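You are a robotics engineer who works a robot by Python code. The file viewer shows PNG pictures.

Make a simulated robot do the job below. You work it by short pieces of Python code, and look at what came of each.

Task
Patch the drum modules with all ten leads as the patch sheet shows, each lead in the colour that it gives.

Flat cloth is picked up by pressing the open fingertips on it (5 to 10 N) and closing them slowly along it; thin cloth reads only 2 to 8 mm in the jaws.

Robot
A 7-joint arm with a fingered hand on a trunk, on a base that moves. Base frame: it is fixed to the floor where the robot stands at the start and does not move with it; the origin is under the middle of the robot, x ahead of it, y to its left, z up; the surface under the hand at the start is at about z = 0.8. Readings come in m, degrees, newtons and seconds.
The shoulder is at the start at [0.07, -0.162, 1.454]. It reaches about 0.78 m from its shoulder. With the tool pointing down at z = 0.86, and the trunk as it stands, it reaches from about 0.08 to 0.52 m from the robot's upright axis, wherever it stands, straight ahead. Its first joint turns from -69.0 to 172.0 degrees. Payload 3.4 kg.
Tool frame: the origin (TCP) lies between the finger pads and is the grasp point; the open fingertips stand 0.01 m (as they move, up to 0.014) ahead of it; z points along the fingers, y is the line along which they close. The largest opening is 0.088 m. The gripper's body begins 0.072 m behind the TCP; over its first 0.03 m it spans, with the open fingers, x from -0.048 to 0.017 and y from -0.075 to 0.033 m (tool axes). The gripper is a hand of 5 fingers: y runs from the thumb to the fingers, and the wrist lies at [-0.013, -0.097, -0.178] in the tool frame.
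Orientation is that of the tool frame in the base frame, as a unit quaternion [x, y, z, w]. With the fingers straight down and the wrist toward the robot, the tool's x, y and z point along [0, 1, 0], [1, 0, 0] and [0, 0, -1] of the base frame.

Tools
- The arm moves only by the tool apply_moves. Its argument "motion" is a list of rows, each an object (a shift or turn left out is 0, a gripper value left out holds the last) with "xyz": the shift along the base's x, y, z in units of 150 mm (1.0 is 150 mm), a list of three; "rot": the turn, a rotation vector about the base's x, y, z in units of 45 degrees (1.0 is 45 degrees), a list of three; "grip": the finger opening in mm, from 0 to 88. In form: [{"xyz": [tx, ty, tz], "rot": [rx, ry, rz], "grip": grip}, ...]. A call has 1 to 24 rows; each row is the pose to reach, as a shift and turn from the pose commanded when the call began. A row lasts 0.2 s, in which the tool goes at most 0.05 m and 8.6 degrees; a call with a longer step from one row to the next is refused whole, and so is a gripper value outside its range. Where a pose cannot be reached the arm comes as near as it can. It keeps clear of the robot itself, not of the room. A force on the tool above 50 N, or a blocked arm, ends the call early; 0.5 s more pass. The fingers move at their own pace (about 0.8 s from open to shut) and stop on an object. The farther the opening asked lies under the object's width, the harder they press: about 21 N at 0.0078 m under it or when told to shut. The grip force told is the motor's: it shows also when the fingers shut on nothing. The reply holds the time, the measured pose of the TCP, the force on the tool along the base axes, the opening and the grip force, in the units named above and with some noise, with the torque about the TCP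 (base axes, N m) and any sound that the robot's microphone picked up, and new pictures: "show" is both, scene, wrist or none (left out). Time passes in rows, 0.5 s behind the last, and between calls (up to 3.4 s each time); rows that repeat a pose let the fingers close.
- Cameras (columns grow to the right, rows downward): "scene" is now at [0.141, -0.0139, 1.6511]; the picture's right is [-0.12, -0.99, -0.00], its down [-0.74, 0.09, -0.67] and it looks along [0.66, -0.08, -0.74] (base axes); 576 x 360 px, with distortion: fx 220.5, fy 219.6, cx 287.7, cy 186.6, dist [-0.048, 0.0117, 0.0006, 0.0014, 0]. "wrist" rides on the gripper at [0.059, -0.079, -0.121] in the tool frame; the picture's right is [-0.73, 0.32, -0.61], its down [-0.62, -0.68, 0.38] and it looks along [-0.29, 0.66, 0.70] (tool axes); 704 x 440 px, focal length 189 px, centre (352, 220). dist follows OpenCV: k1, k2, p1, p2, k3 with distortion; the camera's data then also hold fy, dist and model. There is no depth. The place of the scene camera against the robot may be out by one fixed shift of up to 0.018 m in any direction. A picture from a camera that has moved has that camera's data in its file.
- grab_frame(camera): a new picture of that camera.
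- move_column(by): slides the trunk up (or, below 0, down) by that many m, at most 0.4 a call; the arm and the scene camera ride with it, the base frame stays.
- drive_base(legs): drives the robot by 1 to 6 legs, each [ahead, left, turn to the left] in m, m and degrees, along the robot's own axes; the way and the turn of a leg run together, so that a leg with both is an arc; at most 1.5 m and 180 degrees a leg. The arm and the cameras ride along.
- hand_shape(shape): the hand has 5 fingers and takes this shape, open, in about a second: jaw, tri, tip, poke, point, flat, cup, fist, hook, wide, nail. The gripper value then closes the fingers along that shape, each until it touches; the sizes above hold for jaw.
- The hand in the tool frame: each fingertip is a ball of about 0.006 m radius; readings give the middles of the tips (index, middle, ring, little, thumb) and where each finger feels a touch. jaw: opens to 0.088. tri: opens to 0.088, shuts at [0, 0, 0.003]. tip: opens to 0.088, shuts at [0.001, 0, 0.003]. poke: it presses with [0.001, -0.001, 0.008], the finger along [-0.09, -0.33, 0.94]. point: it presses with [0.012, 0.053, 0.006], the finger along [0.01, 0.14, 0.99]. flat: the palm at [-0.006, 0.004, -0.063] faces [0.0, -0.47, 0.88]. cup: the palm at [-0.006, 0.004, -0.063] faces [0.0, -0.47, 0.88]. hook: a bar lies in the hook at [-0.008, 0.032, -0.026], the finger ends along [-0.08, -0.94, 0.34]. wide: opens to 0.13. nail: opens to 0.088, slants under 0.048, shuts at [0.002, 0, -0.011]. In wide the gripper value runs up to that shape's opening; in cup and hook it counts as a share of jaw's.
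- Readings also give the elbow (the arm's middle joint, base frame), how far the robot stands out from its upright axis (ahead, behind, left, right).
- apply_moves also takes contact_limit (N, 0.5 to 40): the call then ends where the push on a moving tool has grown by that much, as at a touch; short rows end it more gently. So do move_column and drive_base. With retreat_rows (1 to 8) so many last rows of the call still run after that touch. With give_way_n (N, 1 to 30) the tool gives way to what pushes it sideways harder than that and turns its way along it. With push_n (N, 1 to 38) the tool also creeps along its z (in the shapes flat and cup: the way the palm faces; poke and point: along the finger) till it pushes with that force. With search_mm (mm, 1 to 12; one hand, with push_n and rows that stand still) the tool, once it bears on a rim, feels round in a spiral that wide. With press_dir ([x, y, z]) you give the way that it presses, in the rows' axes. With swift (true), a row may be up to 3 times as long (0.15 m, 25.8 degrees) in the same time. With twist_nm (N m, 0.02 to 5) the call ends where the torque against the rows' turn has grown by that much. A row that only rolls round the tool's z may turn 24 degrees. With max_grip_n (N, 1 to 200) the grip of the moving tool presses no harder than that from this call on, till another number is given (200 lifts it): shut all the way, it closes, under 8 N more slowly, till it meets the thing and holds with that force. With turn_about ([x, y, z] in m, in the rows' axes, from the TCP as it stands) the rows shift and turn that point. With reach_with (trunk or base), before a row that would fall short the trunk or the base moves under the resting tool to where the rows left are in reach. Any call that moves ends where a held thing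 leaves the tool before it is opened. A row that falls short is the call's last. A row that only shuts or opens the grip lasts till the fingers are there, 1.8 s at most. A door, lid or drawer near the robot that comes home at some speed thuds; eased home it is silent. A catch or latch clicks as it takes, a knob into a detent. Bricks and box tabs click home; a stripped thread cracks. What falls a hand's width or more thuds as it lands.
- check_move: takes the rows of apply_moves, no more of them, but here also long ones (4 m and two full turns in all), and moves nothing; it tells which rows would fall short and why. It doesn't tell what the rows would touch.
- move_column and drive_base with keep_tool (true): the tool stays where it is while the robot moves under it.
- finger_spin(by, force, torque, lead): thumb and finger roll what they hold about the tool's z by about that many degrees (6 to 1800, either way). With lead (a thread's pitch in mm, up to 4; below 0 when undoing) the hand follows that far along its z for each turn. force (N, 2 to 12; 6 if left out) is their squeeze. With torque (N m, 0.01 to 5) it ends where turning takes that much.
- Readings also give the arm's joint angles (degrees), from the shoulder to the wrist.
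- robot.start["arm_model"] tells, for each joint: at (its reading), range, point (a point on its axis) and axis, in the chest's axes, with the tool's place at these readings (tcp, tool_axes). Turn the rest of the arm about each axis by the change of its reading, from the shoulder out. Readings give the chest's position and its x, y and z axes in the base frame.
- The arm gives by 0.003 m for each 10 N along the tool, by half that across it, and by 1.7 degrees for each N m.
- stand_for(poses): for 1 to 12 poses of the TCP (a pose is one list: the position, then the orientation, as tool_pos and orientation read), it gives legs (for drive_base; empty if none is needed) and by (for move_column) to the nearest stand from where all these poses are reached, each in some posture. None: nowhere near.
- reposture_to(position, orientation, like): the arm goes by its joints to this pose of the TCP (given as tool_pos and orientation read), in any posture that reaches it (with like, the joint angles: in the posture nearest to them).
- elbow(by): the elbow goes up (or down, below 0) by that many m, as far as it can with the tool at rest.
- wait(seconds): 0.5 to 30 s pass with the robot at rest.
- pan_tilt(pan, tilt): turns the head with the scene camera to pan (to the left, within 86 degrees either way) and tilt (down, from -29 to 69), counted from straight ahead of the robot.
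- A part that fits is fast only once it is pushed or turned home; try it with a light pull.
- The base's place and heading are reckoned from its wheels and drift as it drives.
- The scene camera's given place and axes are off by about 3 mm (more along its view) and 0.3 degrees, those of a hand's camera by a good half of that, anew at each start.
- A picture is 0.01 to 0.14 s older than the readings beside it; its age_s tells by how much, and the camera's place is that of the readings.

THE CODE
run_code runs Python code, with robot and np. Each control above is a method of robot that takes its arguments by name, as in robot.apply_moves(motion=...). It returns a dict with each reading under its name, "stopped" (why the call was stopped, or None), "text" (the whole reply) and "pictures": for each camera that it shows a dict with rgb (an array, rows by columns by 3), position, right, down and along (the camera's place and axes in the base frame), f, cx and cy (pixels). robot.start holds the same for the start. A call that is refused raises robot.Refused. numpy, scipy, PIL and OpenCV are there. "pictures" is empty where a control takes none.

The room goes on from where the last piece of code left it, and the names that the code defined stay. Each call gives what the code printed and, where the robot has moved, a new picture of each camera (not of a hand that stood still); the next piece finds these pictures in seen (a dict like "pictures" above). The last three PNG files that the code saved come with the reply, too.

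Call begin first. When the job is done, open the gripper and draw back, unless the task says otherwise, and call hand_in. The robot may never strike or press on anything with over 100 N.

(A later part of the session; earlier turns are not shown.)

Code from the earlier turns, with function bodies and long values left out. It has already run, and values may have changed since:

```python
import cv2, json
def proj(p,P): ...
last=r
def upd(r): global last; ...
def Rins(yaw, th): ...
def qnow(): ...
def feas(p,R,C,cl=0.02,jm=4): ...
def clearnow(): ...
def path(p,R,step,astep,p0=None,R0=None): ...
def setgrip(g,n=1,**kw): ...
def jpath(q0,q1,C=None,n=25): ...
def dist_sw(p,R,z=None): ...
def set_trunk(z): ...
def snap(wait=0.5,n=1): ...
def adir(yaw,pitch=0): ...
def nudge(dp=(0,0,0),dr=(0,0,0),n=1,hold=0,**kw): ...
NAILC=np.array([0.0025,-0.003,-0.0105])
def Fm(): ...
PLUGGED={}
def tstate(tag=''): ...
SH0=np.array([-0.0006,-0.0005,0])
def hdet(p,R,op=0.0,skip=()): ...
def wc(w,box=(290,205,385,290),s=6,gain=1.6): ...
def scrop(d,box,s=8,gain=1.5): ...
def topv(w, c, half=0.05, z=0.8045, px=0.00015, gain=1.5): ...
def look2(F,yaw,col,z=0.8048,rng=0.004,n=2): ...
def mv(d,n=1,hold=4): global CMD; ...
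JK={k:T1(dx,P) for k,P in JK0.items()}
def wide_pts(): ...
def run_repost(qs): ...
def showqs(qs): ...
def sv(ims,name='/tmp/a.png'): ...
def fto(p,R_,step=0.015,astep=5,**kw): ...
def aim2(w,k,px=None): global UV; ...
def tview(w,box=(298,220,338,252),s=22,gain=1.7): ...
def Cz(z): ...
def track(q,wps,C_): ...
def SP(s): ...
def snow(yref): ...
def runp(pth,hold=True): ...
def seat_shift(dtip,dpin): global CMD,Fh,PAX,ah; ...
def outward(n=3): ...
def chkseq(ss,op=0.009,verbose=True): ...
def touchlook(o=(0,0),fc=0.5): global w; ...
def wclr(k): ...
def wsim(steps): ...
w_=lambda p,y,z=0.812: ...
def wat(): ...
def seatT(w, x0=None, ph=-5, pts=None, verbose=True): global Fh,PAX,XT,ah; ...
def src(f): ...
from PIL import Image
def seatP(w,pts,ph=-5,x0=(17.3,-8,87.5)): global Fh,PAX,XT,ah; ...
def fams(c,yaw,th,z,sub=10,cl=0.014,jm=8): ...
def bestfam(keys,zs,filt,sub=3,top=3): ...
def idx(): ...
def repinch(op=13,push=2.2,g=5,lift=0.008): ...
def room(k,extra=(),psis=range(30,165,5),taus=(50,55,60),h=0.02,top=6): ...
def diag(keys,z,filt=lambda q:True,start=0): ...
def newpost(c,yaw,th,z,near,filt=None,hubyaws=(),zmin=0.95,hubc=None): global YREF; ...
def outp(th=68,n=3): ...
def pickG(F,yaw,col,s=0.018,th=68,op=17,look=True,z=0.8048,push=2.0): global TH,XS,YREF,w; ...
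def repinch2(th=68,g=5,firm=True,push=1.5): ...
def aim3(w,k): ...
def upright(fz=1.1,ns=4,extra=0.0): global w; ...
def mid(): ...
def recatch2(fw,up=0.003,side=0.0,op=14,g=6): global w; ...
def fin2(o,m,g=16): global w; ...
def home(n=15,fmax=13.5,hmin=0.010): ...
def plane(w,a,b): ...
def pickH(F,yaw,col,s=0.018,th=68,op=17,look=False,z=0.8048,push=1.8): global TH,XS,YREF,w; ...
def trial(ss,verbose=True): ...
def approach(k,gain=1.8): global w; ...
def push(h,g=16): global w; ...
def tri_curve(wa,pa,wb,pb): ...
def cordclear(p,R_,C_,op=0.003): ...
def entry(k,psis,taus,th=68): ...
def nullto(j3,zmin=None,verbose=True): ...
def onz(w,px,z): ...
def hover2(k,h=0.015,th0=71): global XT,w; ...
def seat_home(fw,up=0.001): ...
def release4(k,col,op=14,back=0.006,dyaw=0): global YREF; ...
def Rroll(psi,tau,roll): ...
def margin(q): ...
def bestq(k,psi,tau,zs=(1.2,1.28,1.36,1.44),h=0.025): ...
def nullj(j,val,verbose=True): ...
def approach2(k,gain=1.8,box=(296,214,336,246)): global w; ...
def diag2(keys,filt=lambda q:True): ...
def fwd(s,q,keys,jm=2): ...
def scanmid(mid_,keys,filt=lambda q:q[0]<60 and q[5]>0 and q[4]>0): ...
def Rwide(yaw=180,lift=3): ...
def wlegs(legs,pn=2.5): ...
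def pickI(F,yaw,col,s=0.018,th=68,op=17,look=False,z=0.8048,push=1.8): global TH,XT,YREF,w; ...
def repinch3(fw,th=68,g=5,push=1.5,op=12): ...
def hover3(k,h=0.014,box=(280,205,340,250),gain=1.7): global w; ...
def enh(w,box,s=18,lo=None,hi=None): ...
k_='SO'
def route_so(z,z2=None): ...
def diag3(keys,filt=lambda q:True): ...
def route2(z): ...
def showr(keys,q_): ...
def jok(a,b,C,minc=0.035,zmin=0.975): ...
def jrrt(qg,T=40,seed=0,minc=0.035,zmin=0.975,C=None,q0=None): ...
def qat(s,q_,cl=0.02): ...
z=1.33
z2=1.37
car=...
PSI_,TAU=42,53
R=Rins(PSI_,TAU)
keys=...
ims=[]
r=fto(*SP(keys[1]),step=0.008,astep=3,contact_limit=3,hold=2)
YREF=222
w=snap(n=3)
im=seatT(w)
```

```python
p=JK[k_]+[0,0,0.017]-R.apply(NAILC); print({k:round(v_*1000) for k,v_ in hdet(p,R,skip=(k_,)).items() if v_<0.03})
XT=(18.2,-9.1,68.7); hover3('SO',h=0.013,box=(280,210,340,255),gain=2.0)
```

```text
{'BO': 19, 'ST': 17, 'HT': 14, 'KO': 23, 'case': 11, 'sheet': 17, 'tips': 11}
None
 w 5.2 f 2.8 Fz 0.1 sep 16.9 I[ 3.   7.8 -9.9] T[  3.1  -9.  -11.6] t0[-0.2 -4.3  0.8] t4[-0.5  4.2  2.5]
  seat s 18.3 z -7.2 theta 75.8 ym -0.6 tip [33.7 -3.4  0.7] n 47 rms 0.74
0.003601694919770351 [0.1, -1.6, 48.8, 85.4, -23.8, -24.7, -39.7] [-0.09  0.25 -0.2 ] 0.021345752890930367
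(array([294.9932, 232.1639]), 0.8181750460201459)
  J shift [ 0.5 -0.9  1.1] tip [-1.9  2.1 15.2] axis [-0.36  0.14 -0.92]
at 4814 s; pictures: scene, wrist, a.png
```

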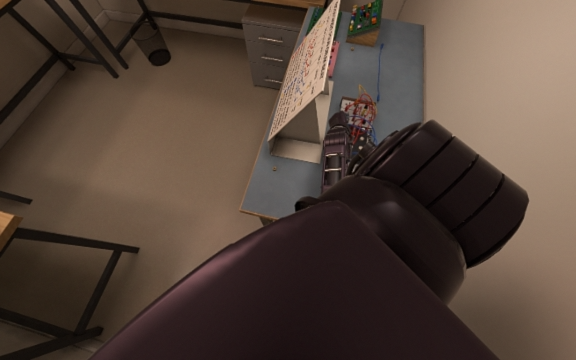

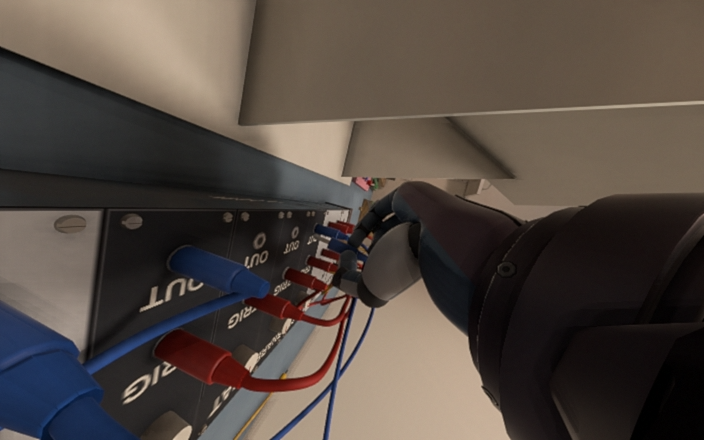

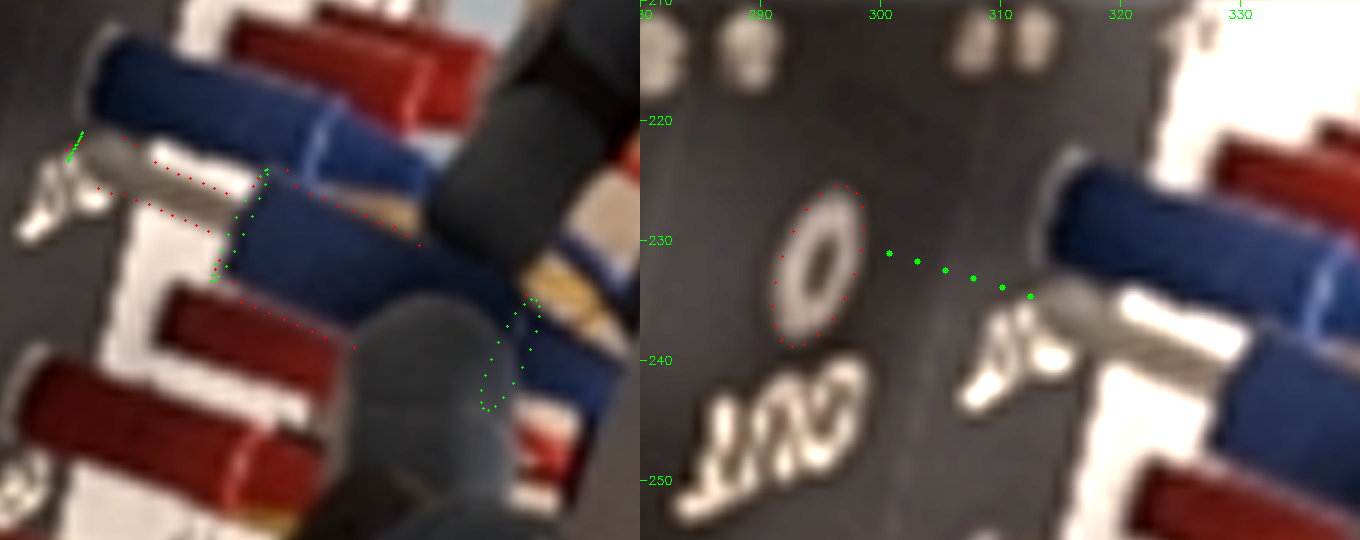

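```python
approach2('SO',gain=2.2,box=(296,220,336,252))
```

```text
seat s 18.3 z -8.1 theta 73.8 ym -0.6 tip [33.4 -3.4  0.8] n 46 rms 1.02
  J shift [ 0.3 -1.3  0.8] tip [ 1.5 -0.2  4.6] axis [-0.34  0.13 -0.93]
   (0, 0) z 1.2 F [0.2 0.1 1.2] w 5.3 read [-1.5  0.  -0.9]
at 4819 s; pictures: scene, wrist, a.png
```

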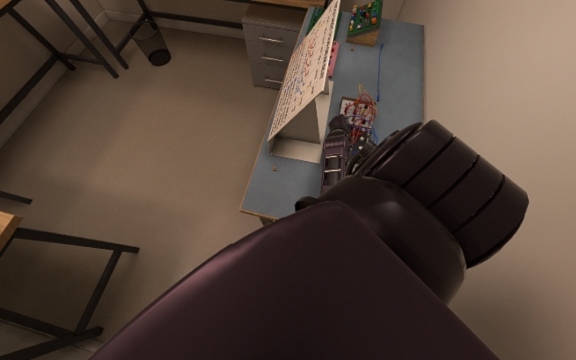

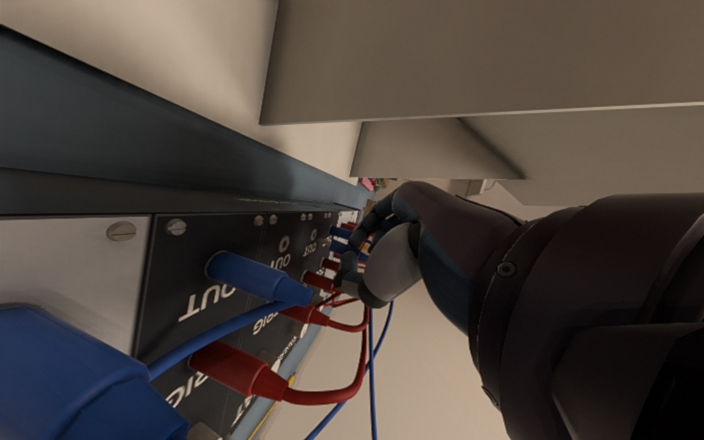

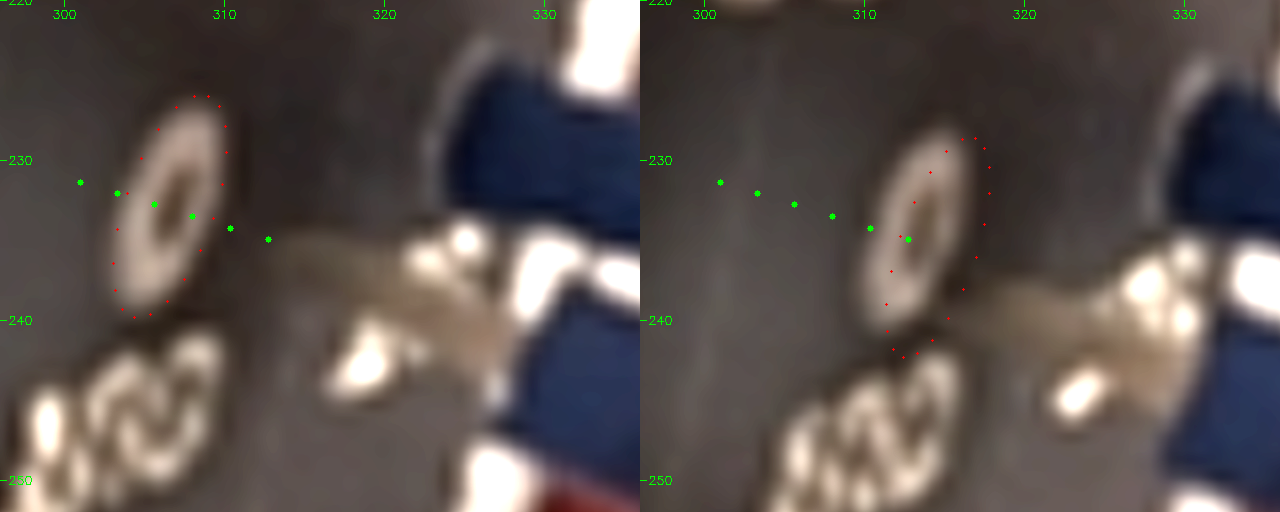

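```python
mv([0,0,0.004],hold=3); w=snap(n=5); tstate(); print(outward(2)); XT=(17,-9,62); im=seatT(w); sv([im,tview(w,box=(296,220,336,252),s=18,gain=2.2)])
```

```text
w 5.5 f 3.2 Fz 0.1 sep 18.1 I[  2.5   8.  -10.1] T[  3.  -10.  -11.5] t0[-0.7 -3.8  1.2] t4[-1.5  5.1  1.5]
0.0030203488111478953
  seat s 18.6 z -13.9 theta 51.0 ym -1.0 tip [27.7 -3.8  6.5] n 33 rms 1.24
at 4821 s; pictures: scene, wrist, a.png
```

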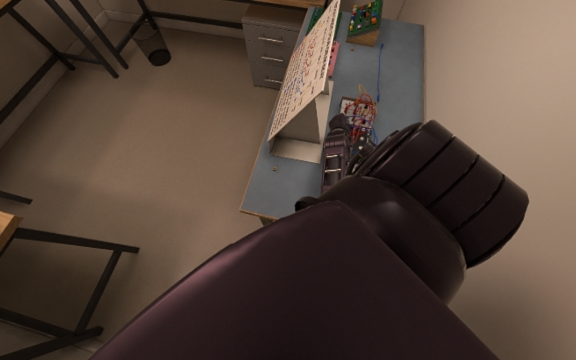

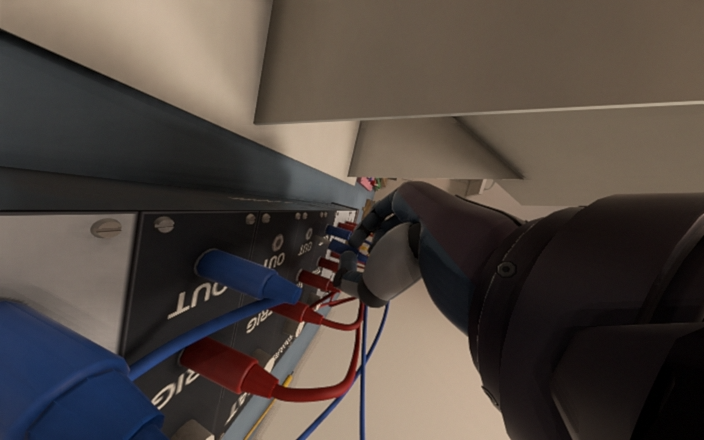

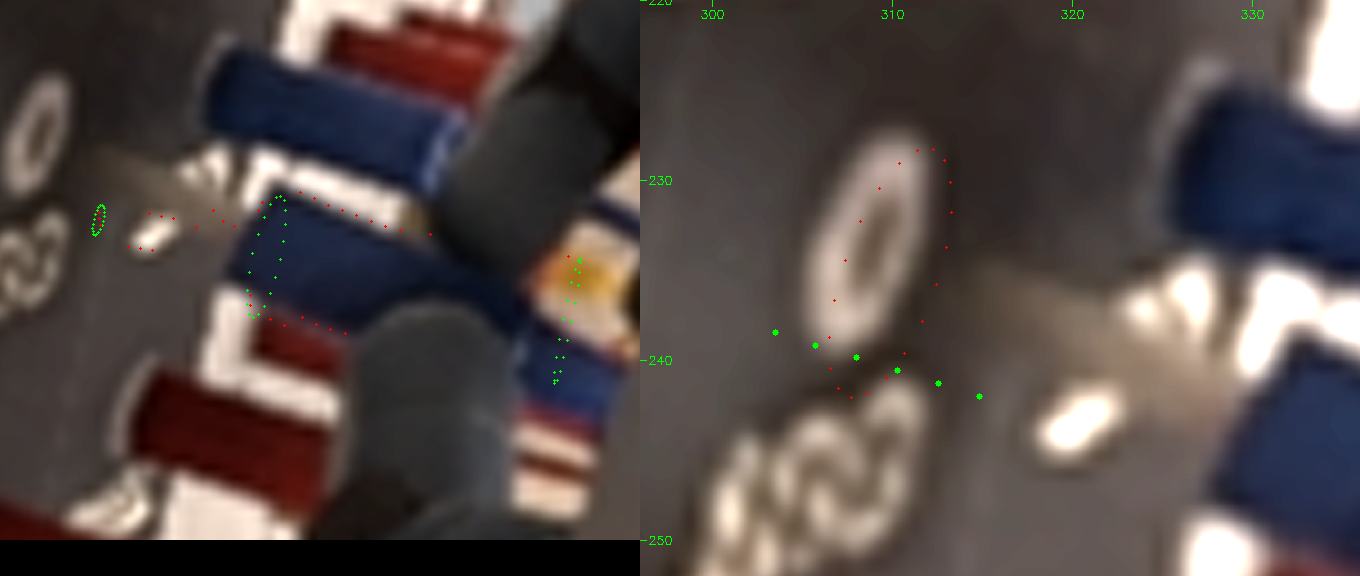

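```python
im=seatP(w,((313.0,235.8),(329.8,243.4)),x0=(18,-9,72)); aim2(w,k_,(308.8,233.6)); z_,_i=touchlook((-4.0,0)); sv([im,tview(w,box=(296,220,336,252),s=18,gain=2.4)])
```

```text
seat [17.9 -8.1 73.3] res [ 0.2  0.1 -0.2 -0.1] ym -1.0
  J shift [-0.1 -0.5 -0.3] tip [ 0.3 -0.7  3.6] axis [-0.33  0.13 -0.94]
   (-4.0, 0) z -1.2 F [ 0.1 -0.   0.6] w 5.6 read [-3.3  0.2  0.5]
at 4829 s; pictures: scene, wrist, a.png
```

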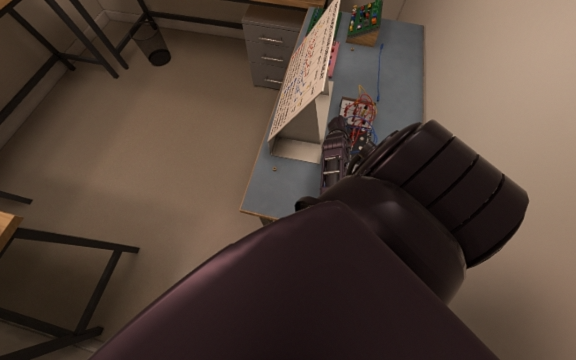

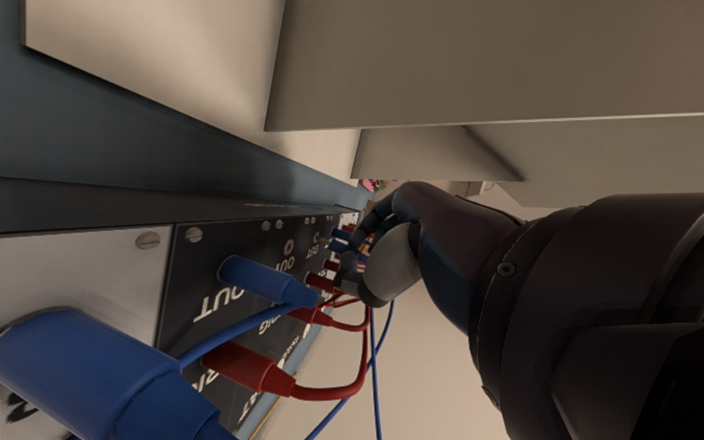

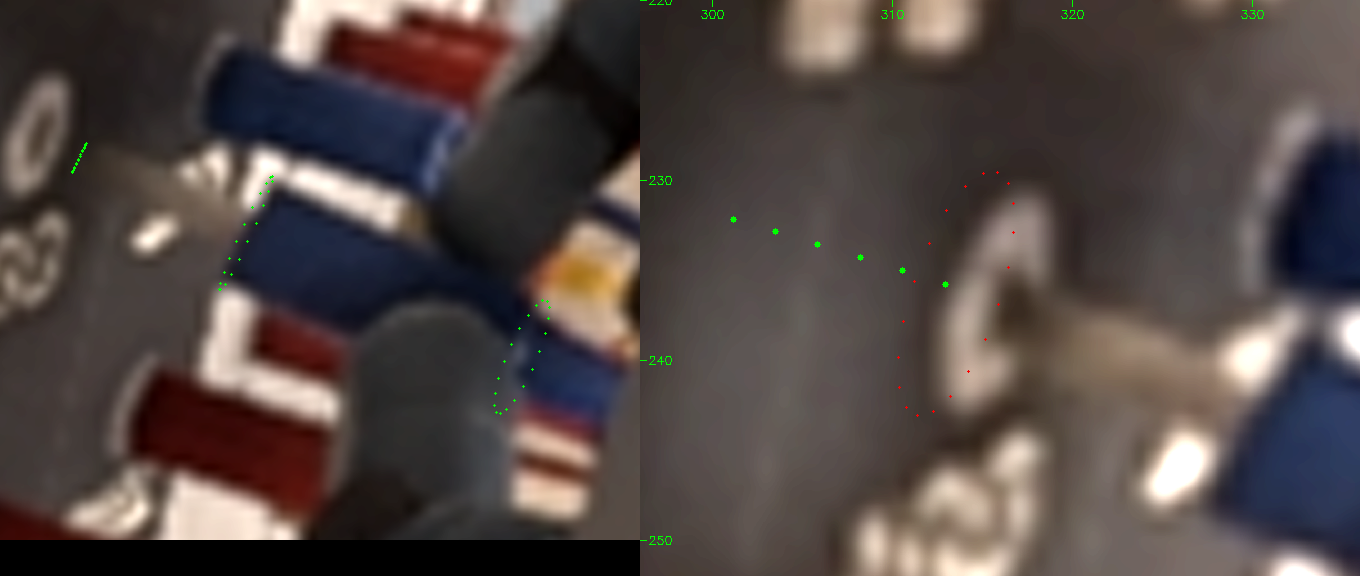

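```python
seat_shift(0.004,0); upright(ns=4); print(clearnow())
```

```text
tip moved [ 3.8 -0.  -1.4] axis [-0.21  0.12 -0.97]
  pinch [ 6.5 -4.  28.5]
  str pinch cmd 5.3 -3.3 h 28.5 read 4.5 -2.0 29.2 | F 0.1 -0.1 1.5 w 5.6 g 3 
  str pinch cmd 4.1 -2.5 h 28.5 read 4.3 -2.0 29.1 | F 0.3 -0.0 1.4 w 5.2 g 3 
  str pinch cmd 2.9 -1.8 h 28.5 read 1.3 -1.4 28.0 | F 0.7 -0.1 1.1 w 5.2 g 3 
  str pinch cmd 1.8 -1.1 h 28.5 read 0.8 -1.5 28.5 | F 0.4 0.1 0.1 w 5.2 g 3 
  str pinch cmd 0.6 -0.3 h 28.0 read 0.7 -0.1 29.4 | F 0.5 -0.2 0.6 w 5.2 g 4 
  str pinch cmd 0.0 0.0 h 28.0 read -0.1 -0.2 29.4 | F 0.0 -0.1 1.2 w 5.2 g 3 
  sink pinch cmd 0.0 0.0 h 27.1 read -0.1 -0.3 29.4 | F 0.2 0.2 0.7 w 5.2 g 2 
  sink pinch cmd 0.0 0.0 h 26.2 read -1.6 -0.1 27.6 | F 0.4 0.2 2.1 w 5.2 g 2 
  sink pinch cmd 0.0 0.0 h 25.3 read -1.8 0.8 26.4 | F 0.1 0.3 1.7 w 5.0 g 3 
  sink pinch cmd 0.0 0.0 h 24.4 read 0.2 0.3 26.3 | F -0.0 0.3 1.5 w 5.0 g 2 
  outward 0.006639536357109144 mid [-2.2  0.7 28.5]
0.017686384746300125
at 4839 s; pictures: scene, wrist, a.png
```

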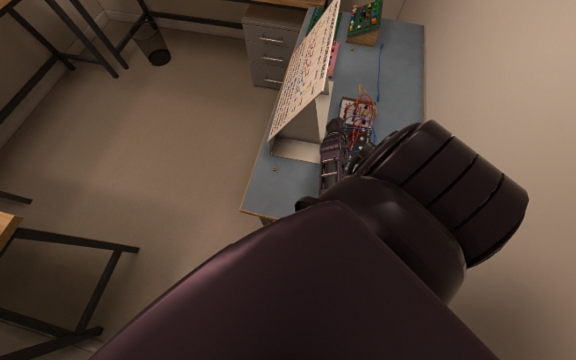

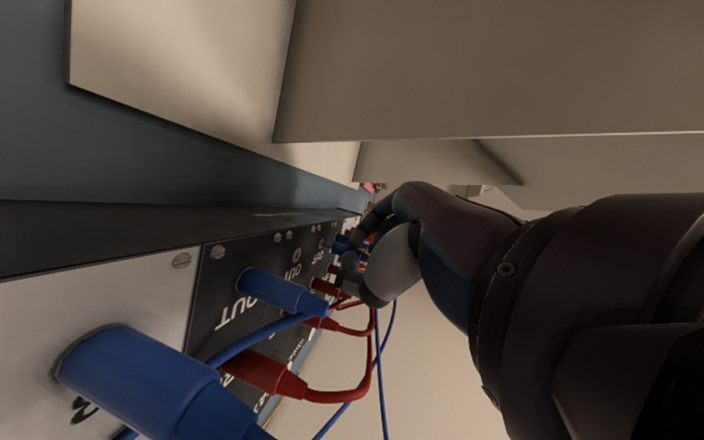

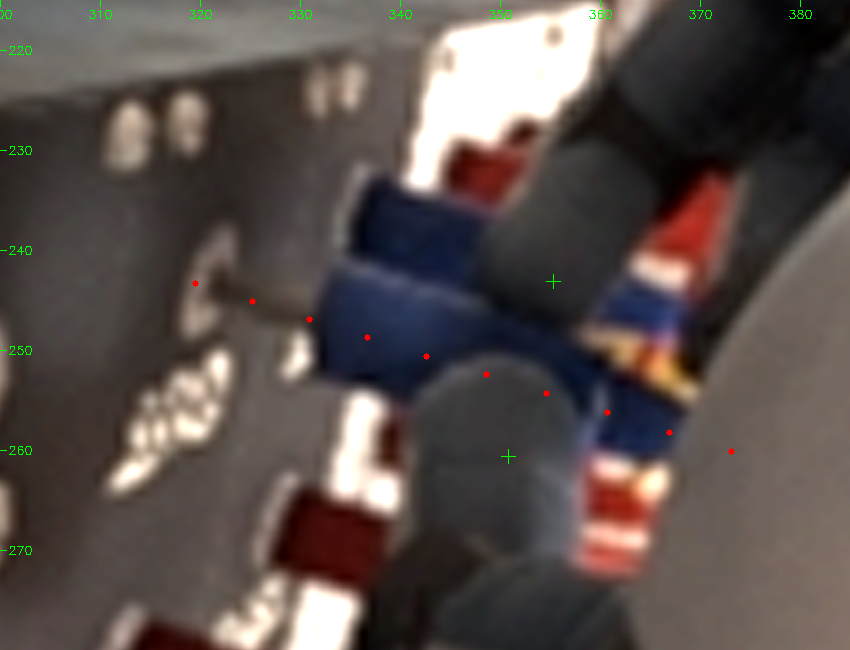

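```python
ok=seat_home(0.005,up=0.001); print(ok)
```

```text
shut w 5.3 f 5.7 Fz -0.0 sep 19.3 I[  2.6   7.5 -10. ] T[  1.4 -11.6 -12.8] t0[ 0.9 -3.7  0.3] t4[ 0.2  5.2 -0.1]
  room (0.0072, 'HT') outward 0.1 mid(fw,left,h) [ 2.8 -2.1 28.9] F [-0.1  0.7 -0.3]
  str pinch cmd 0.4 -1.2 h 28.4 read 0.3 -0.6 28.7 | F 0.4 0.0 0.6 w 5.2 g 6 
  str pinch cmd 0.0 0.0 h 27.9 read 0.2 0.1 28.0 | F 0.2 -0.2 1.2 w 5.2 g 6 
   pinch cmd 0.0 0.0 h 27.9 read 1.2 0.5 27.3 | F -0.2 -0.1 2.4 w 5.5 g 6 
   pinch cmd 0.0 0.0 h 26.9 read -0.7 0.5 28.1 | F 0.4 -0.1 2.7 w 5.5 g 6 
   pinch cmd 0.0 0.0 h 25.9 read 1.0 1.3 25.5 | F 0.1 0.0 2.4 w 5.5 g 6 
 w 4.4 f 15.9 Fz 0.2 sep 16.7 I[  2.7   6.6 -10.8] T[  3.2 -10.1 -11.9] t0[ 1.7 -2.4  0.9] t4[1.7 4.1 1.8]
   pinch cmd -0.0 -0.0 h 25.4 read -0.2 0.9 24.8 | F -0.3 -1.1 2.6 w 4.3 g 16 
   pinch cmd -0.3 -0.4 h 23.9 read -0.1 1.1 24.5 | F -0.6 -0.7 3.6 w 4.3 g 16 
   pinch cmd -0.5 -0.7 h 22.4 read 0.3 0.5 22.8 | F -0.3 -0.6 4.8 w 4.4 g 16 
   pinch cmd -0.7 -1.0 h 20.9 read 0.5 2.2 21.9 | F 0.3 -0.0 6.3 w 4.4 g 16 
   pinch cmd -0.7 -0.9 h 19.9 read 0.6 2.0 21.5 | F -0.0 -0.1 7.1 w 4.5 g 16 
   pinch cmd -0.7 -1.0 h 18.9 read -0.1 1.6 20.8 | F 0.1 -0.7 8.6 w 4.6 g 16 
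   pinch cmd -0.7 -1.0 h 17.9 read 0.1 1.3 20.3 | F -0.1 0.3 9.0 w 4.7 g 16 
   pinch cmd -0.7 -0.9 h 16.9 read 1.0 1.7 19.0 | F -0.1 0.0 6.7 w 4.7 g 16 ['heard: snap']
  after pinch cmd -0.7 -0.9 h 15.9 read 0.9 -0.1 17.2 | F 0.3 -0.0 7.2 w 4.8 g 16 
 w 4.8 f 15.7 Fz 7.2 sep 16.8 I[  2.7   6.6 -10.8] T[  1.9 -10.1 -12.5] t0[ 0.  -2.7  1.1] t4[0.9 4.5 1.4]
True
True
at 4861 s; pictures: scene, wrist, a.png
```

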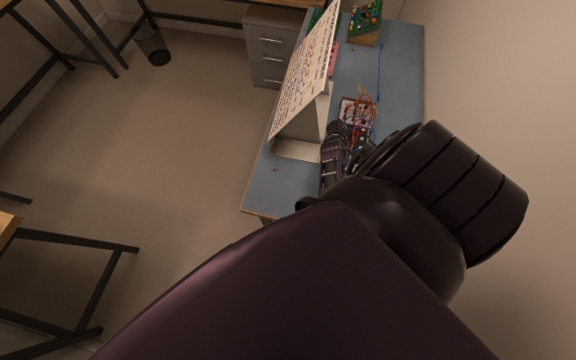

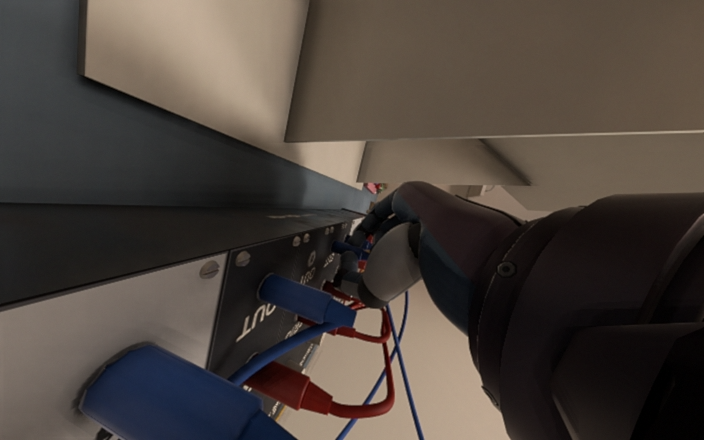

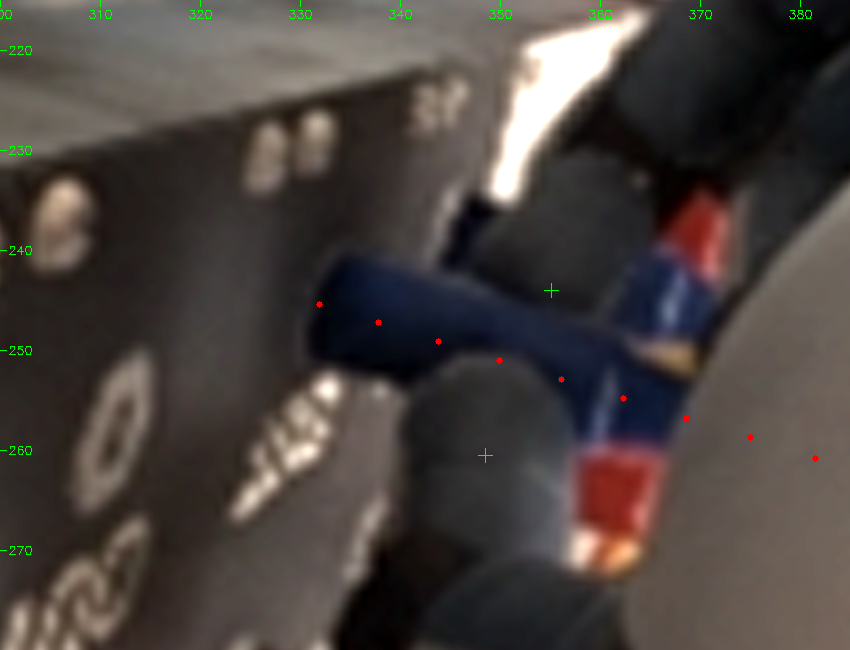

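```python
def release5(k,col,back=0.004,dyaw=8,op=14):
    global YREF
    YREF=PSI_+180; s=snow(YREF); s[2]+=0.0045; b=-adir(PSI_)
    ss=[s+np.r_[b[:2]*back*0.6,0.012,dyaw*0.2,-2,0],s+np.r_[b[:2]*back*1.6,0.03,dyaw*0.6,-6,0],s+np.r_[b[:2]*back*0.5,0.09,dyaw,-20,0]]
    if not chkseq(ss,op=op/2000): print('not run'); return False
    nudge([0,0,0.0045],hold=3); setgrip(op,n=4); PLUGGED[k]=col
    for t in ss:
        r=fto(*SP(t),step=0.008,contact_limit=3.5)
        if r['stopped']: print(r['stopped']); return False
    YREF=ss[-1][3]; return True
ok=release5('SO','b'); w=snap(n=2); Image.fromarray(scrop(w,(0,60,560,440),s=2,gain=1.6)).save('/tmp/b.png'); print(ok,snow(YREF),Fm(),last['joint angles'])
```

```text
[0.462, -0.108, 0.878, 224.176, 141.203, 1.371] m 23 arm 19 hand 8 HT [-3, 2, 44, 83, -24, -25, -32]
    [0.459, -0.111, 0.896, 227.376, 137.203, 1.371] m 27 arm 21 hand 12 HT [-9, 6, 38, 89, -12, -32, -34]
    [0.462, -0.108, 0.956, 230.576, 123.203, 1.371] m 29 arm 23 hand 19 sheet [-15, 18, 37, 102, 14, -52, -35]
True [  0.4608  -0.1061   0.9548 230.7536 123.3401   1.3693] [-0.35  0.31 -0.27] [-16.9, 20.7, 34.6, 102.3, 13.3, -52.0, -30.0]
at 4869 s; pictures: scene, wrist, b.png
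```

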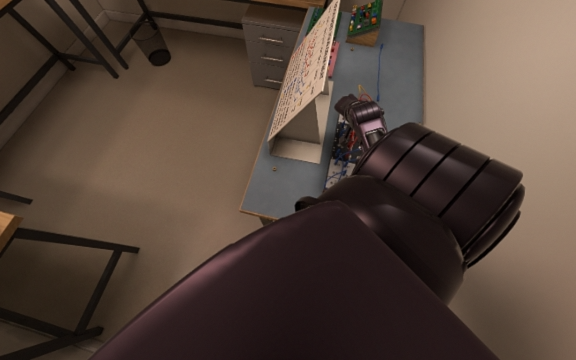

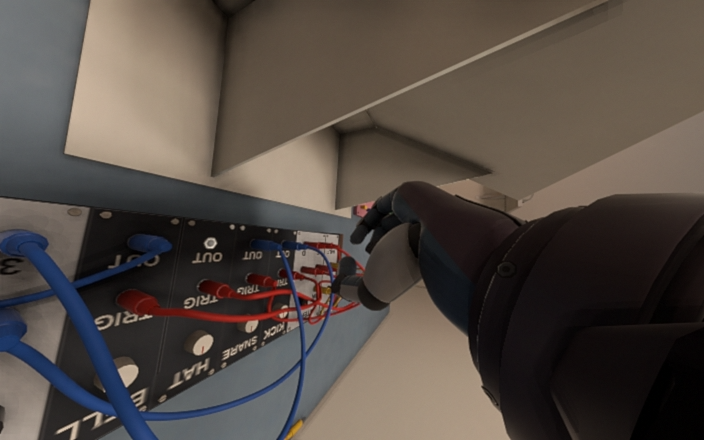

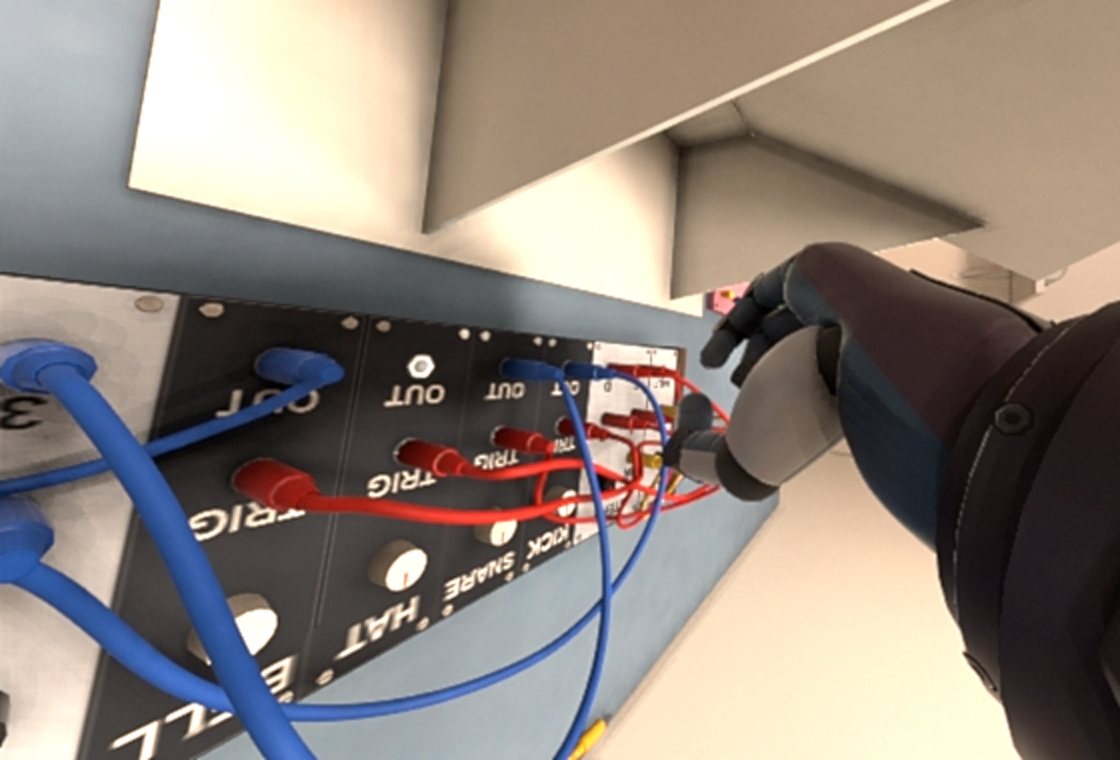

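```python
def wsim2(q,pose,z,steps,verbose=False):
    MM=99;CC=1;HH=1;DD=0; log=[]
    for s in steps:
        if np.isscalar(s):
            M=99;CA=1
            for zz in np.linspace(z,s,8): m,cl,q=track(q,[pose],Cz(zz)); M=min(M,m); CA=min(CA,cl)
            z=s
        else: M,CA,q=track(q,path(*s,0.02,5,*pose),Cz(z)); pose=s
        MM=min(MM,M); CC=min(CC,CA); HH=min(HH,wclr(pose)); DD=max(DD,dist_sw(*pose,z))
        if verbose: print('  m %.0f arm %.0f hand %.0f d %.3f'%(M,CA*1000,wclr(pose)*1000,dist_sw(*pose,z)),np.round(np.degrees(q)).astype(int).tolist())
    return MM,CC,HH,DD,q
B3=np.array([0.591,0.157])
for WTH in (80,84):
  for z in (1.08,1.14):
    p0=w_(B3,190); Q,E=feas(*p0,Cz(z),cl=0.016,jm=6); sel=[]
    for q in Q:
        if all(np.abs(q-o).max()>np.radians(30) for o in sel) and np.degrees(q[0])<70: sel.append(q)
    print(WTH,z,'d %.3f hand %.3f'%(dist_sw(*p0,z),wclr(p0)))
    for q in sel:
        r=wsim2(q,p0,z,[w_((0.603,0.11),198),w_((0.625,0.04),197),1.25,w_((0.648,-0.05),190),w_((0.66,-0.16),184)])
        print('   ',np.round(np.degrees(q)).astype(int).tolist(),'m %.0f arm %.0f hand %.0f d %.3f'%(r[0],r[1]*1000,r[2]*1000,r[3]),np.round(np.degrees(r[4])).astype(int).tolist())
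```

```text
80 1.08 d 0.575 hand 0.021
80 1.14 d 0.589 hand 0.021
84 1.08 d 0.570 hand 0.019
    [26, 74, -4, 23, -100, 54, 160] m 0 arm 14 hand 15 d 0.550 [-36, 7, 68, 101, -132, 58, 168]
    [30, 68, 27, 23, -132, 61, 156] m 3 arm 6 hand 15 d 0.550 [-29, 5, 74, 101, -134, 64, 162]
    [56, 60, 83, 23, 158, 64, 138] m -50 arm -1000 hand 15 d 0.550 [55, 43, 145, 91, 151, 81, 67]
    [68, 60, 107, 23, 127, 60, 131] m -50 arm -1000 hand 15 d 0.550 [56, 44, 145, 91, 150, 81, 66]
    [66, 81, -101, 23, -37, 42, 153] m -50 arm -1000 hand 15 d 0.550 [95, 102, -145, 62, -21, 18, 133]
    [49, 81, -70, 23, -54, 45, 157] m 1 arm 44 hand 15 d 0.550 [31, 94, -131, 101, 129, 48, 11]
    [33, 78, -35, 23, -75, 49, 159] m 14 arm 44 hand 15 d 0.550 [17, 93, -118, 101, 129, 49, 12]
    [26, 74, -4, 23, 80, -54, -20] m 12 arm 6 hand 15 d 0.550 [-54, 17, 52, 101, 51, -40, 8]
    [30, 68, 27, 23, 48, -61, -24] m 5 arm 25 hand 15 d 0.550 [-43, 10, 62, 101, 50, -52, -5]
    [40, 63, 52, 23, 17, -65, -31] m -50 arm -1000 hand 15 d 0.550 [-20, 3, 83, 101, 41, -72, -27]
    [52, 60, 76, 23, -14, -65, -40] m -50 arm -1000 hand 15 d 0.550 [24, 30, 110, 67, 2, -80, -69]
    [65, 60, 100, 23, -44, -62, -47] m -50 arm -1000 hand 15 d 0.550 [55, 43, 145, 91, -29, -81, -112]
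    [66, 81, -101, 23, 143, -42, -27] m -50 arm -1000 hand 15 d 0.550 [98, 103, -145, 62, 154, -18, -44]
    [49, 81, -70, 23, 126, -45, -23] m -50 arm -1000 hand 15 d 0.550 [93, 102, -144, 62, 163, -18, -50]
    [33, 78, -35, 23, 105, -49, -21] m -50 arm -1000 hand 15 d 0.550 [93, 102, -144, 62, 164, -18, -50]
84 1.14 d 0.583 hand 0.019
at 4869 s; pictures: none, as the robot has not moved
```

```python
WTH=85; B3=np.array([0.591,0.153])
for z in (1.03,1.06):
    p0=w_(B3,190); Q,E=feas(*p0,Cz(z),cl=0.016,jm=6); q=min(Q,key=lambda q:np.abs(np.degrees(q)-(33,82,-35,30,-75,45,159)).max()); print(z,'d %.3f'%dist_sw(*p0,z),np.round(np.degrees(q)))
    wsim2(q,p0,z,[w_((0.603,0.11),197),w_((0.622,0.045),196),1.25,w_((0.646,-0.05),191),w_((0.662,-0.16),185)],True)
    print(' up'); wsim2(q,p0,z,[w_(B3,190,0.84),w_((0.61,0.12),190,0.92),w_((0.62,0.08),190,0.99)],True)
```

```text
1.03 d 0.558 [  18.   71.   30.   38. -128.   68.  166.]
  m 4 arm 52 hand 14 d 0.535 [-5, 65, 56, 53, -125, 77, 161]
  m 0 arm 23 hand 27 d 0.482 [-30, 55, 72, 77, -120, 80, 171]
  m 0 arm 25 hand 27 d 0.549 [-12, 46, 51, 45, -118, 51, 146]
  m 10 arm 46 hand 44 d 0.480 [-29, 28, 62, 78, -127, 56, 162]
  m 9 arm 8 hand 44 d 0.409 [-31, 5, 73, 101, -133, 63, 162]
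 up
  m 5 arm 89 hand 26 d 0.557 [20, 73, 29, 39, -128, 72, 167]
  m -50 arm -1000 hand 71 d 0.535 [8, 74, 45, 50, -129, 81, 171]
  m -50 arm -1000 hand 72 d 0.515 [8, 74, 45, 50, -129, 81, 171]
1.06 d 0.562 [ 31.  86. -47.  34. -65.  44. 166.]
  m 10 arm 73 hand 14 d 0.539 [21, 99, -67, 51, -26, 33, 147]
  m 28 arm 53 hand 27 d 0.486 [31, 112, -86, 76, -13, 19, 138]
  m 6 arm 52 hand 27 d 0.549 [46, 78, -138, 45, 70, 29, 80]
  m 14 arm 46 hand 44 d 0.480 [41, 92, -129, 78, 108, 27, 30]
  m 16 arm 46 hand 44 d 0.409 [31, 94, -131, 101, 129, 47, 10]
 up
  m 3 arm 104 hand 26 d 0.558 [33, 89, -47, 37, -68, 47, 169]
  m 0 arm 74 hand 71 d 0.532 [25, 108, -54, 55, -51, 43, 172]
  m 0 arm 68 hand 72 d 0.508 [22, 123, -59, 67, -36, 42, 169]
at 4869 s; pictures: none, as the robot has not moved
```

```python
z=1.07; YW=197
p0=w_(B3,YW); Q,E=feas(*p0,Cz(z),cl=0.016,jm=6); print('d %.3f'%dist_sw(*p0,z))
for q_ in ((31,86,-47,34,-65,44,160),(45,86,-75,34,-45,40,155)):
    q=min(Q,key=lambda q:np.abs(np.degrees(q)-q_).max()); print(np.round(np.degrees(q)))
    wsim2(q,p0,z,[w_((0.602,0.11),197),w_((0.622,0.045),196),1.22,w_((0.646,-0.05),191),w_((0.662,-0.16),185)],True)
    print(' up'); r=wsim2(q,p0,z,[w_(B3,YW,0.84),w_((0.61,0.13),YW+2,0.90),w_((0.63,0.09),YW+6,0.98)],True)
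```

```text
d 0.576
Traceback (most recent call last):
  File "code701", line 4, in <module>
    q=min(Q,key=lambda q:np.abs(np.degrees(q)-q_).max()); print(np.round(np.degrees(q)))
ValueError: min() iterable argument is empty
at 4869 s; pictures: none, as the robot has not moved
```

```python
out=[]
for WTH in (80,85):
  for YW in (182,187):
    for z in (1.04,1.08):
        p0=w_(B3,YW); d=dist_sw(*p0,z)
        if d>0.566: continue
        Q,E=feas(*p0,Cz(z),cl=0.016,jm=6); sel=[]
        for q in Q:
            if all(np.abs(q-o).max()>np.radians(25) for o in sel) and np.degrees(q[0])<70: sel.append(q)
        for q in sel:
            r=wsim2(q,p0,z,[w_((0.597,0.125),YW+8),w_((0.612,0.07),196)]); r2=wsim2(q,p0,z,[w_(B3,YW,0.84),w_((0.62,0.12),YW,0.90),w_((0.64,0.10),YW,0.98)])
            out.append((min(r[0],r2[0]),WTH,YW,z,round(d,3),np.round(np.degrees(q)).astype(int).tolist(),round(min(r[1],r2[1])*1000),round(wclr(p0)*1000),np.round(np.degrees(r[4])).astype(int).tolist(),np.round(np.degrees(r2[4])).astype(int).tolist()))
out.sort(key=lambda t:-t[0])
for o in out[:12]: print(round(o[0]),*o[1:])
```

```text
22 80 187 1.04 0.56 [-51, 104, -18, 35, 8, 38, 146] 49 14 [2, 111, -72, 66, 24, 30, 118] [-2, 124, -67, 53, 11, 48, 145]
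21 85 182 1.08 0.553 [58, 87, -86, 42, 113, -36, 4] 37 -1 [57, 105, -97, 67, 135, -26, -20] [65, 108, -64, 64, 93, -60, 13]
19 85 187 1.04 0.554 [-50, 110, -30, 41, 19, 33, 141] 63 11 [-3, 114, -69, 70, 27, 25, 114] [-10, 128, -69, 56, 21, 45, 140]
18 80 182 1.04 0.552 [-48, 110, -31, 43, 22, 32, 146] 53 3 [-2, 112, -70, 66, 30, 31, 114] [-10, 129, -70, 58, 24, 44, 144]
17 85 182 1.04 0.547 [25, 91, -44, 46, 105, -41, 8] 52 -1 [36, 110, -81, 70, 147, -26, -25] [30, 117, -51, 60, 121, -51, 6]
16 85 187 1.08 0.56 [65, 86, -96, 36, 127, -37, -12] 38 11 [59, 106, -98, 67, 133, -26, -19] [75, 106, -67, 60, 92, -65, 3]
16 85 182 1.04 0.547 [-48, 112, -33, 46, 19, 28, 148] 67 -1 [0, 113, -69, 70, 22, 24, 117] [-11, 131, -69, 60, 20, 40, 145]
16 85 187 1.04 0.554 [-41, 104, -19, 41, -11, 33, 155] 63 11 [10, 112, -72, 70, 5, 23, 129] [2, 125, -63, 56, -3, 43, 152]
15 85 187 1.04 0.554 [31, 89, -48, 41, 111, -44, -4] 54 11 [34, 110, -80, 70, 149, -25, -27] [33, 115, -51, 56, 122, -55, -3]
14 85 182 1.08 0.553 [-59, 105, -12, 42, -1, 26, 156] 67 -1 [6, 107, -72, 67, 14, 21, 120] [-5, 126, -65, 64, 6, 33, 152]
14 80 182 1.08 0.558 [58, 87, -89, 38, 127, -36, -5] 36 3 [58, 104, -99, 63, 150, -29, -31] [65, 109, -65, 61, 101, -59, 10]
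13 80 187 1.04 0.56 [-58, 109, -30, 35, 34, 40, 136] 49 14 [-13, 114, -68, 66, 43, 34, 106] [-14, 127, -74, 53, 34, 51, 135]
at 4869 s; pictures: none, as the robot has not moved
```

```python
WTH=80
pth=[(0.50,-0.09,0.99,226,115,1.37),(0.59,-0.05,1.01,205,105,1.37),(0.59,-0.05,1.01,205,105,1.25)]
if trial(pth):
    runp([np.array(x,float) for x in pth],hold=False)
    tg=np.r_[0.61,-0.02,1.0,190,85,1.25]; qg=qat(tg,(-10,118,-65,75,60,25,85)); print(np.round(np.degrees(qg)),jpath(qg,qg)[:2])
    best=None
    for sd in range(4):
        q_=jrrt(qg,zmin=0.968,minc=0.045,seed=sd,T=8)
        if q_ is None: continue
        q0=qnow(); L=0; xm=1
        for q in q_: cc,zz,ps=jpath(q0,q); L+=np.degrees(np.abs(q-q0).max()); xm=min(xm,ps[:,0].min()); q0=q
        if best is None or L-1500*xm<best[0]: best=(L-1500*xm,q_)
    qs=best[1]; showqs(qs)
```

```text
[0.5, -0.09, 0.99, 226.0, 115.0, 1.37] m 21 arm 40 hand 36 sheet [-19, 28, 43, 102, 27, -60, -29]
    [0.59, -0.05, 1.01, 205.0, 105.0, 1.37] m 16 arm 84 hand 78 sheet [-17, 35, 54, 88, 32, -65, -20]
    [0.59, -0.05, 1.01, 205.0, 105.0, 1.25] m 2 arm 58 hand 139 IN [-27, 47, 62, 100, 42, -79, -9]
   [0.5, -0.09, 0.99, 226.0, 115.0, 1.37] w 14.9 f 0.1 [-19, 27, 43, 103, 27, -60, -28] 0.074
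   [0.59, -0.05, 1.01, 205.0, 105.0, 1.37] w 14.9 f 0.1 [-17, 34, 55, 89, 32, -66, -21] 0.106
   [0.59, -0.05, 1.01, 205.0, 105.0, 1.25] w 14.9 f 0.0 [-24, 46, 62, 100, 40, -81, -11] 0.067
[ -9. 116. -68.  82.  65.  16.  83.] (np.float64(0.09146854232471328), np.float64(0.9786658094414232))
  found in 1s 3 legs
  found in 0s 3 legs
  found in 0s 3 legs
  found in 0s 2 legs
[-44.  98.  20.  68.  43. -73.  24.] 0.057 0.990 [ 0.58 -0.05  1.  ] [0.62 0.06 1.06]
[-40. 113. -22.  67.  69. -24.  52.] 0.066 0.994 [0.59 0.06 1.  ] [0.62 0.08 1.06]
[-35. 128. -64.  65.  95.  25.  79.] 0.081 0.995 [0.59 0.08 1.  ] [0.62 0.1  1.13]
[ -9. 116. -68.  82.  65.  16.  83.] 0.084 0.979 [ 0.61 -0.02  0.99] [0.64 0.1  1.13]
at 4874 s; pictures: scene, wrist
```

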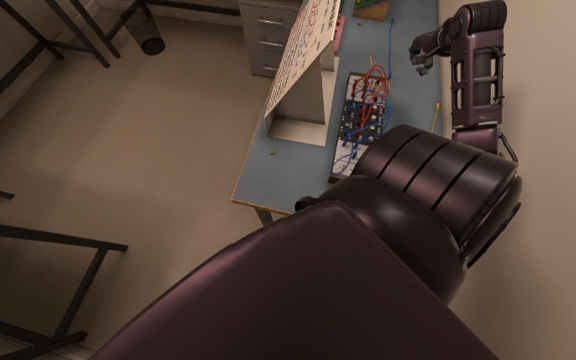

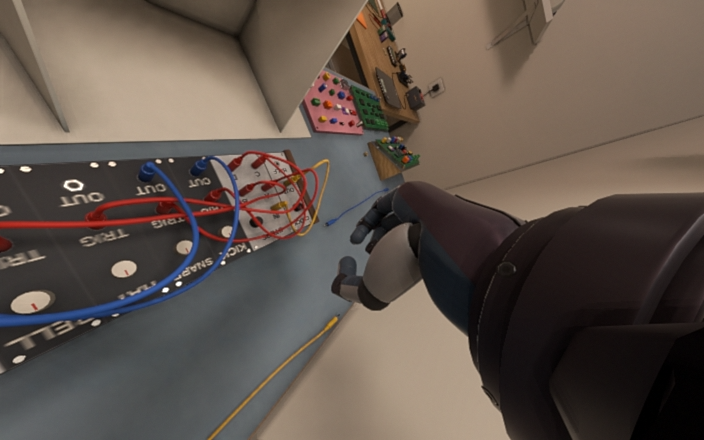

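```python
ok=run_repost(qs); YREF=190
upd(robot.hand_shape(shape='wide')); setgrip(130); WC,T=wide_pts(); print(np.round(wat(),3),last['joint angles'])
print(wsim([w_((0.635,0.09),188,0.97),1.14,w_((0.63,0.12),187,0.92),1.04,w_((0.615,0.135),187,0.87),w_(B3,187,0.835),w_(B3,187),w_((0.597,0.125),195),w_((0.612,0.07),196)]))
```

```text
asked [-44.  98.  20.  68.  43. -73.  24.] got [-41.6, 97.7, 17.6, 69.2, 42.8, -73.2, 24.5] 
  asked [-40. 113. -22.  67.  69. -24.  52.] got [-36.5, 110.5, -19.9, 66.8, 67.0, -26.9, 49.0] 
  asked [-35. 128. -64.  65.  95.  25.  79.] got [-30.1, 127.2, -62.0, 65.4, 90.3, 20.9, 78.3] 
  asked [ -9. 116. -68.  82.  65.  16.  83.] got [-9.5, 116.8, -67.4, 82.6, 66.3, 15.3, 82.1] 
[0.601 0.055 0.998] [-9.5, 116.8, -67.4, 82.6, 66.3, 15.3, 82.1]
  m 33 arm 51 hand 48 d 0.528 [-33, 107, -55, 57, 53, 32, 107]
  m 25 arm 51 hand 48 d 0.517 [-26, 122, -72, 63, 57, 42, 113]
  m 25 arm 53 hand 56 d 0.542 [-41, 112, -56, 49, 53, 41, 120]
  m 25 arm 58 hand 56 d 0.542 [-32, 122, -71, 49, 53, 51, 127]
  m 24 arm 63 hand 48 d 0.548 [-42, 117, -60, 45, 53, 46, 127]
  m 9 arm 81 hand 18 d 0.558 [-57, 114, -44, 38, 50, 44, 132]
  m 4 arm 97 hand 15 d 0.560 [-62, 112, -36, 36, 47, 42, 132]
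  m 12 arm 70 hand 11 d 0.552 [-46, 109, -44, 42, 44, 44, 120]
  m 31 arm 53 hand 18 d 0.510 [-21, 115, -67, 66, 53, 37, 101]
True
at 4883 s; pictures: scene, wrist
```

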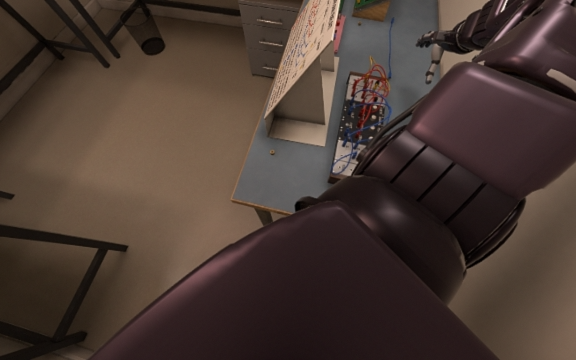

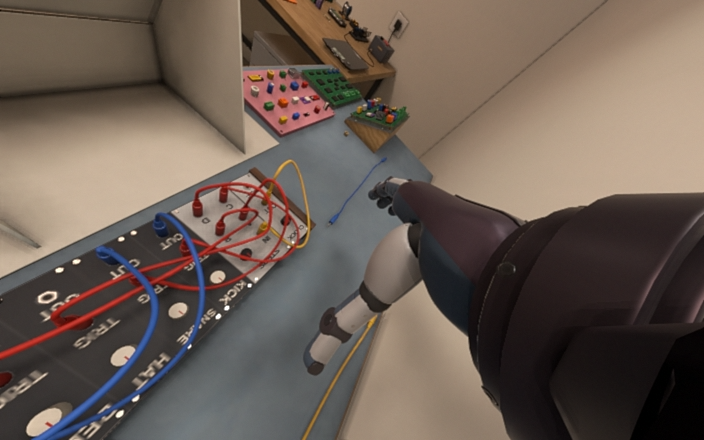

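```python
fto(*w_((0.635,0.09),188,0.97)); set_trunk(1.14); fto(*w_((0.63,0.12),187,0.92)); set_trunk(1.04); nullj(4,22)
if wsim([w_((0.615,0.135),187,0.87),w_(B3,187,0.835),w_(B3,187),w_((0.597,0.125),195),w_((0.612,0.07),196)]):
    r=fto(*w_((0.617,0.135),187,0.865),step=0.01,contact_limit=3); print(r['stopped']); w=snap(n=3); F2,y2,rms,w=look2(np.array([0.590,0.143,0.8048]),270,'b',rng=0.005); sv([IML,topv(w,(0.595,0.155),half=0.04,px=0.00015)])
```

```text
null 2 [-14.1, 118.7, -63.3, 49.6, 22.1, 44.0, 139.1] 0.058
  m 31 arm 63 hand 48 d 0.548 [-24, 112, -52, 45, 21, 40, 140]
  m 22 arm 81 hand 18 d 0.558 [-44, 108, -32, 38, 18, 40, 143]
  m 14 arm 97 hand 15 d 0.560 [-52, 106, -24, 36, 18, 38, 142]
  m 26 arm 70 hand 11 d 0.552 [-30, 104, -41, 43, 17, 40, 130]
  m 35 arm 53 hand 18 d 0.510 [-2, 112, -71, 66, 30, 31, 114]
None
  plug [0.5922 0.1473 0.8048] yaw 270.4 rms 0.21 | edge [-0.   0.3] -0.2
at 4896 s; pictures: scene, wrist, a.png
```

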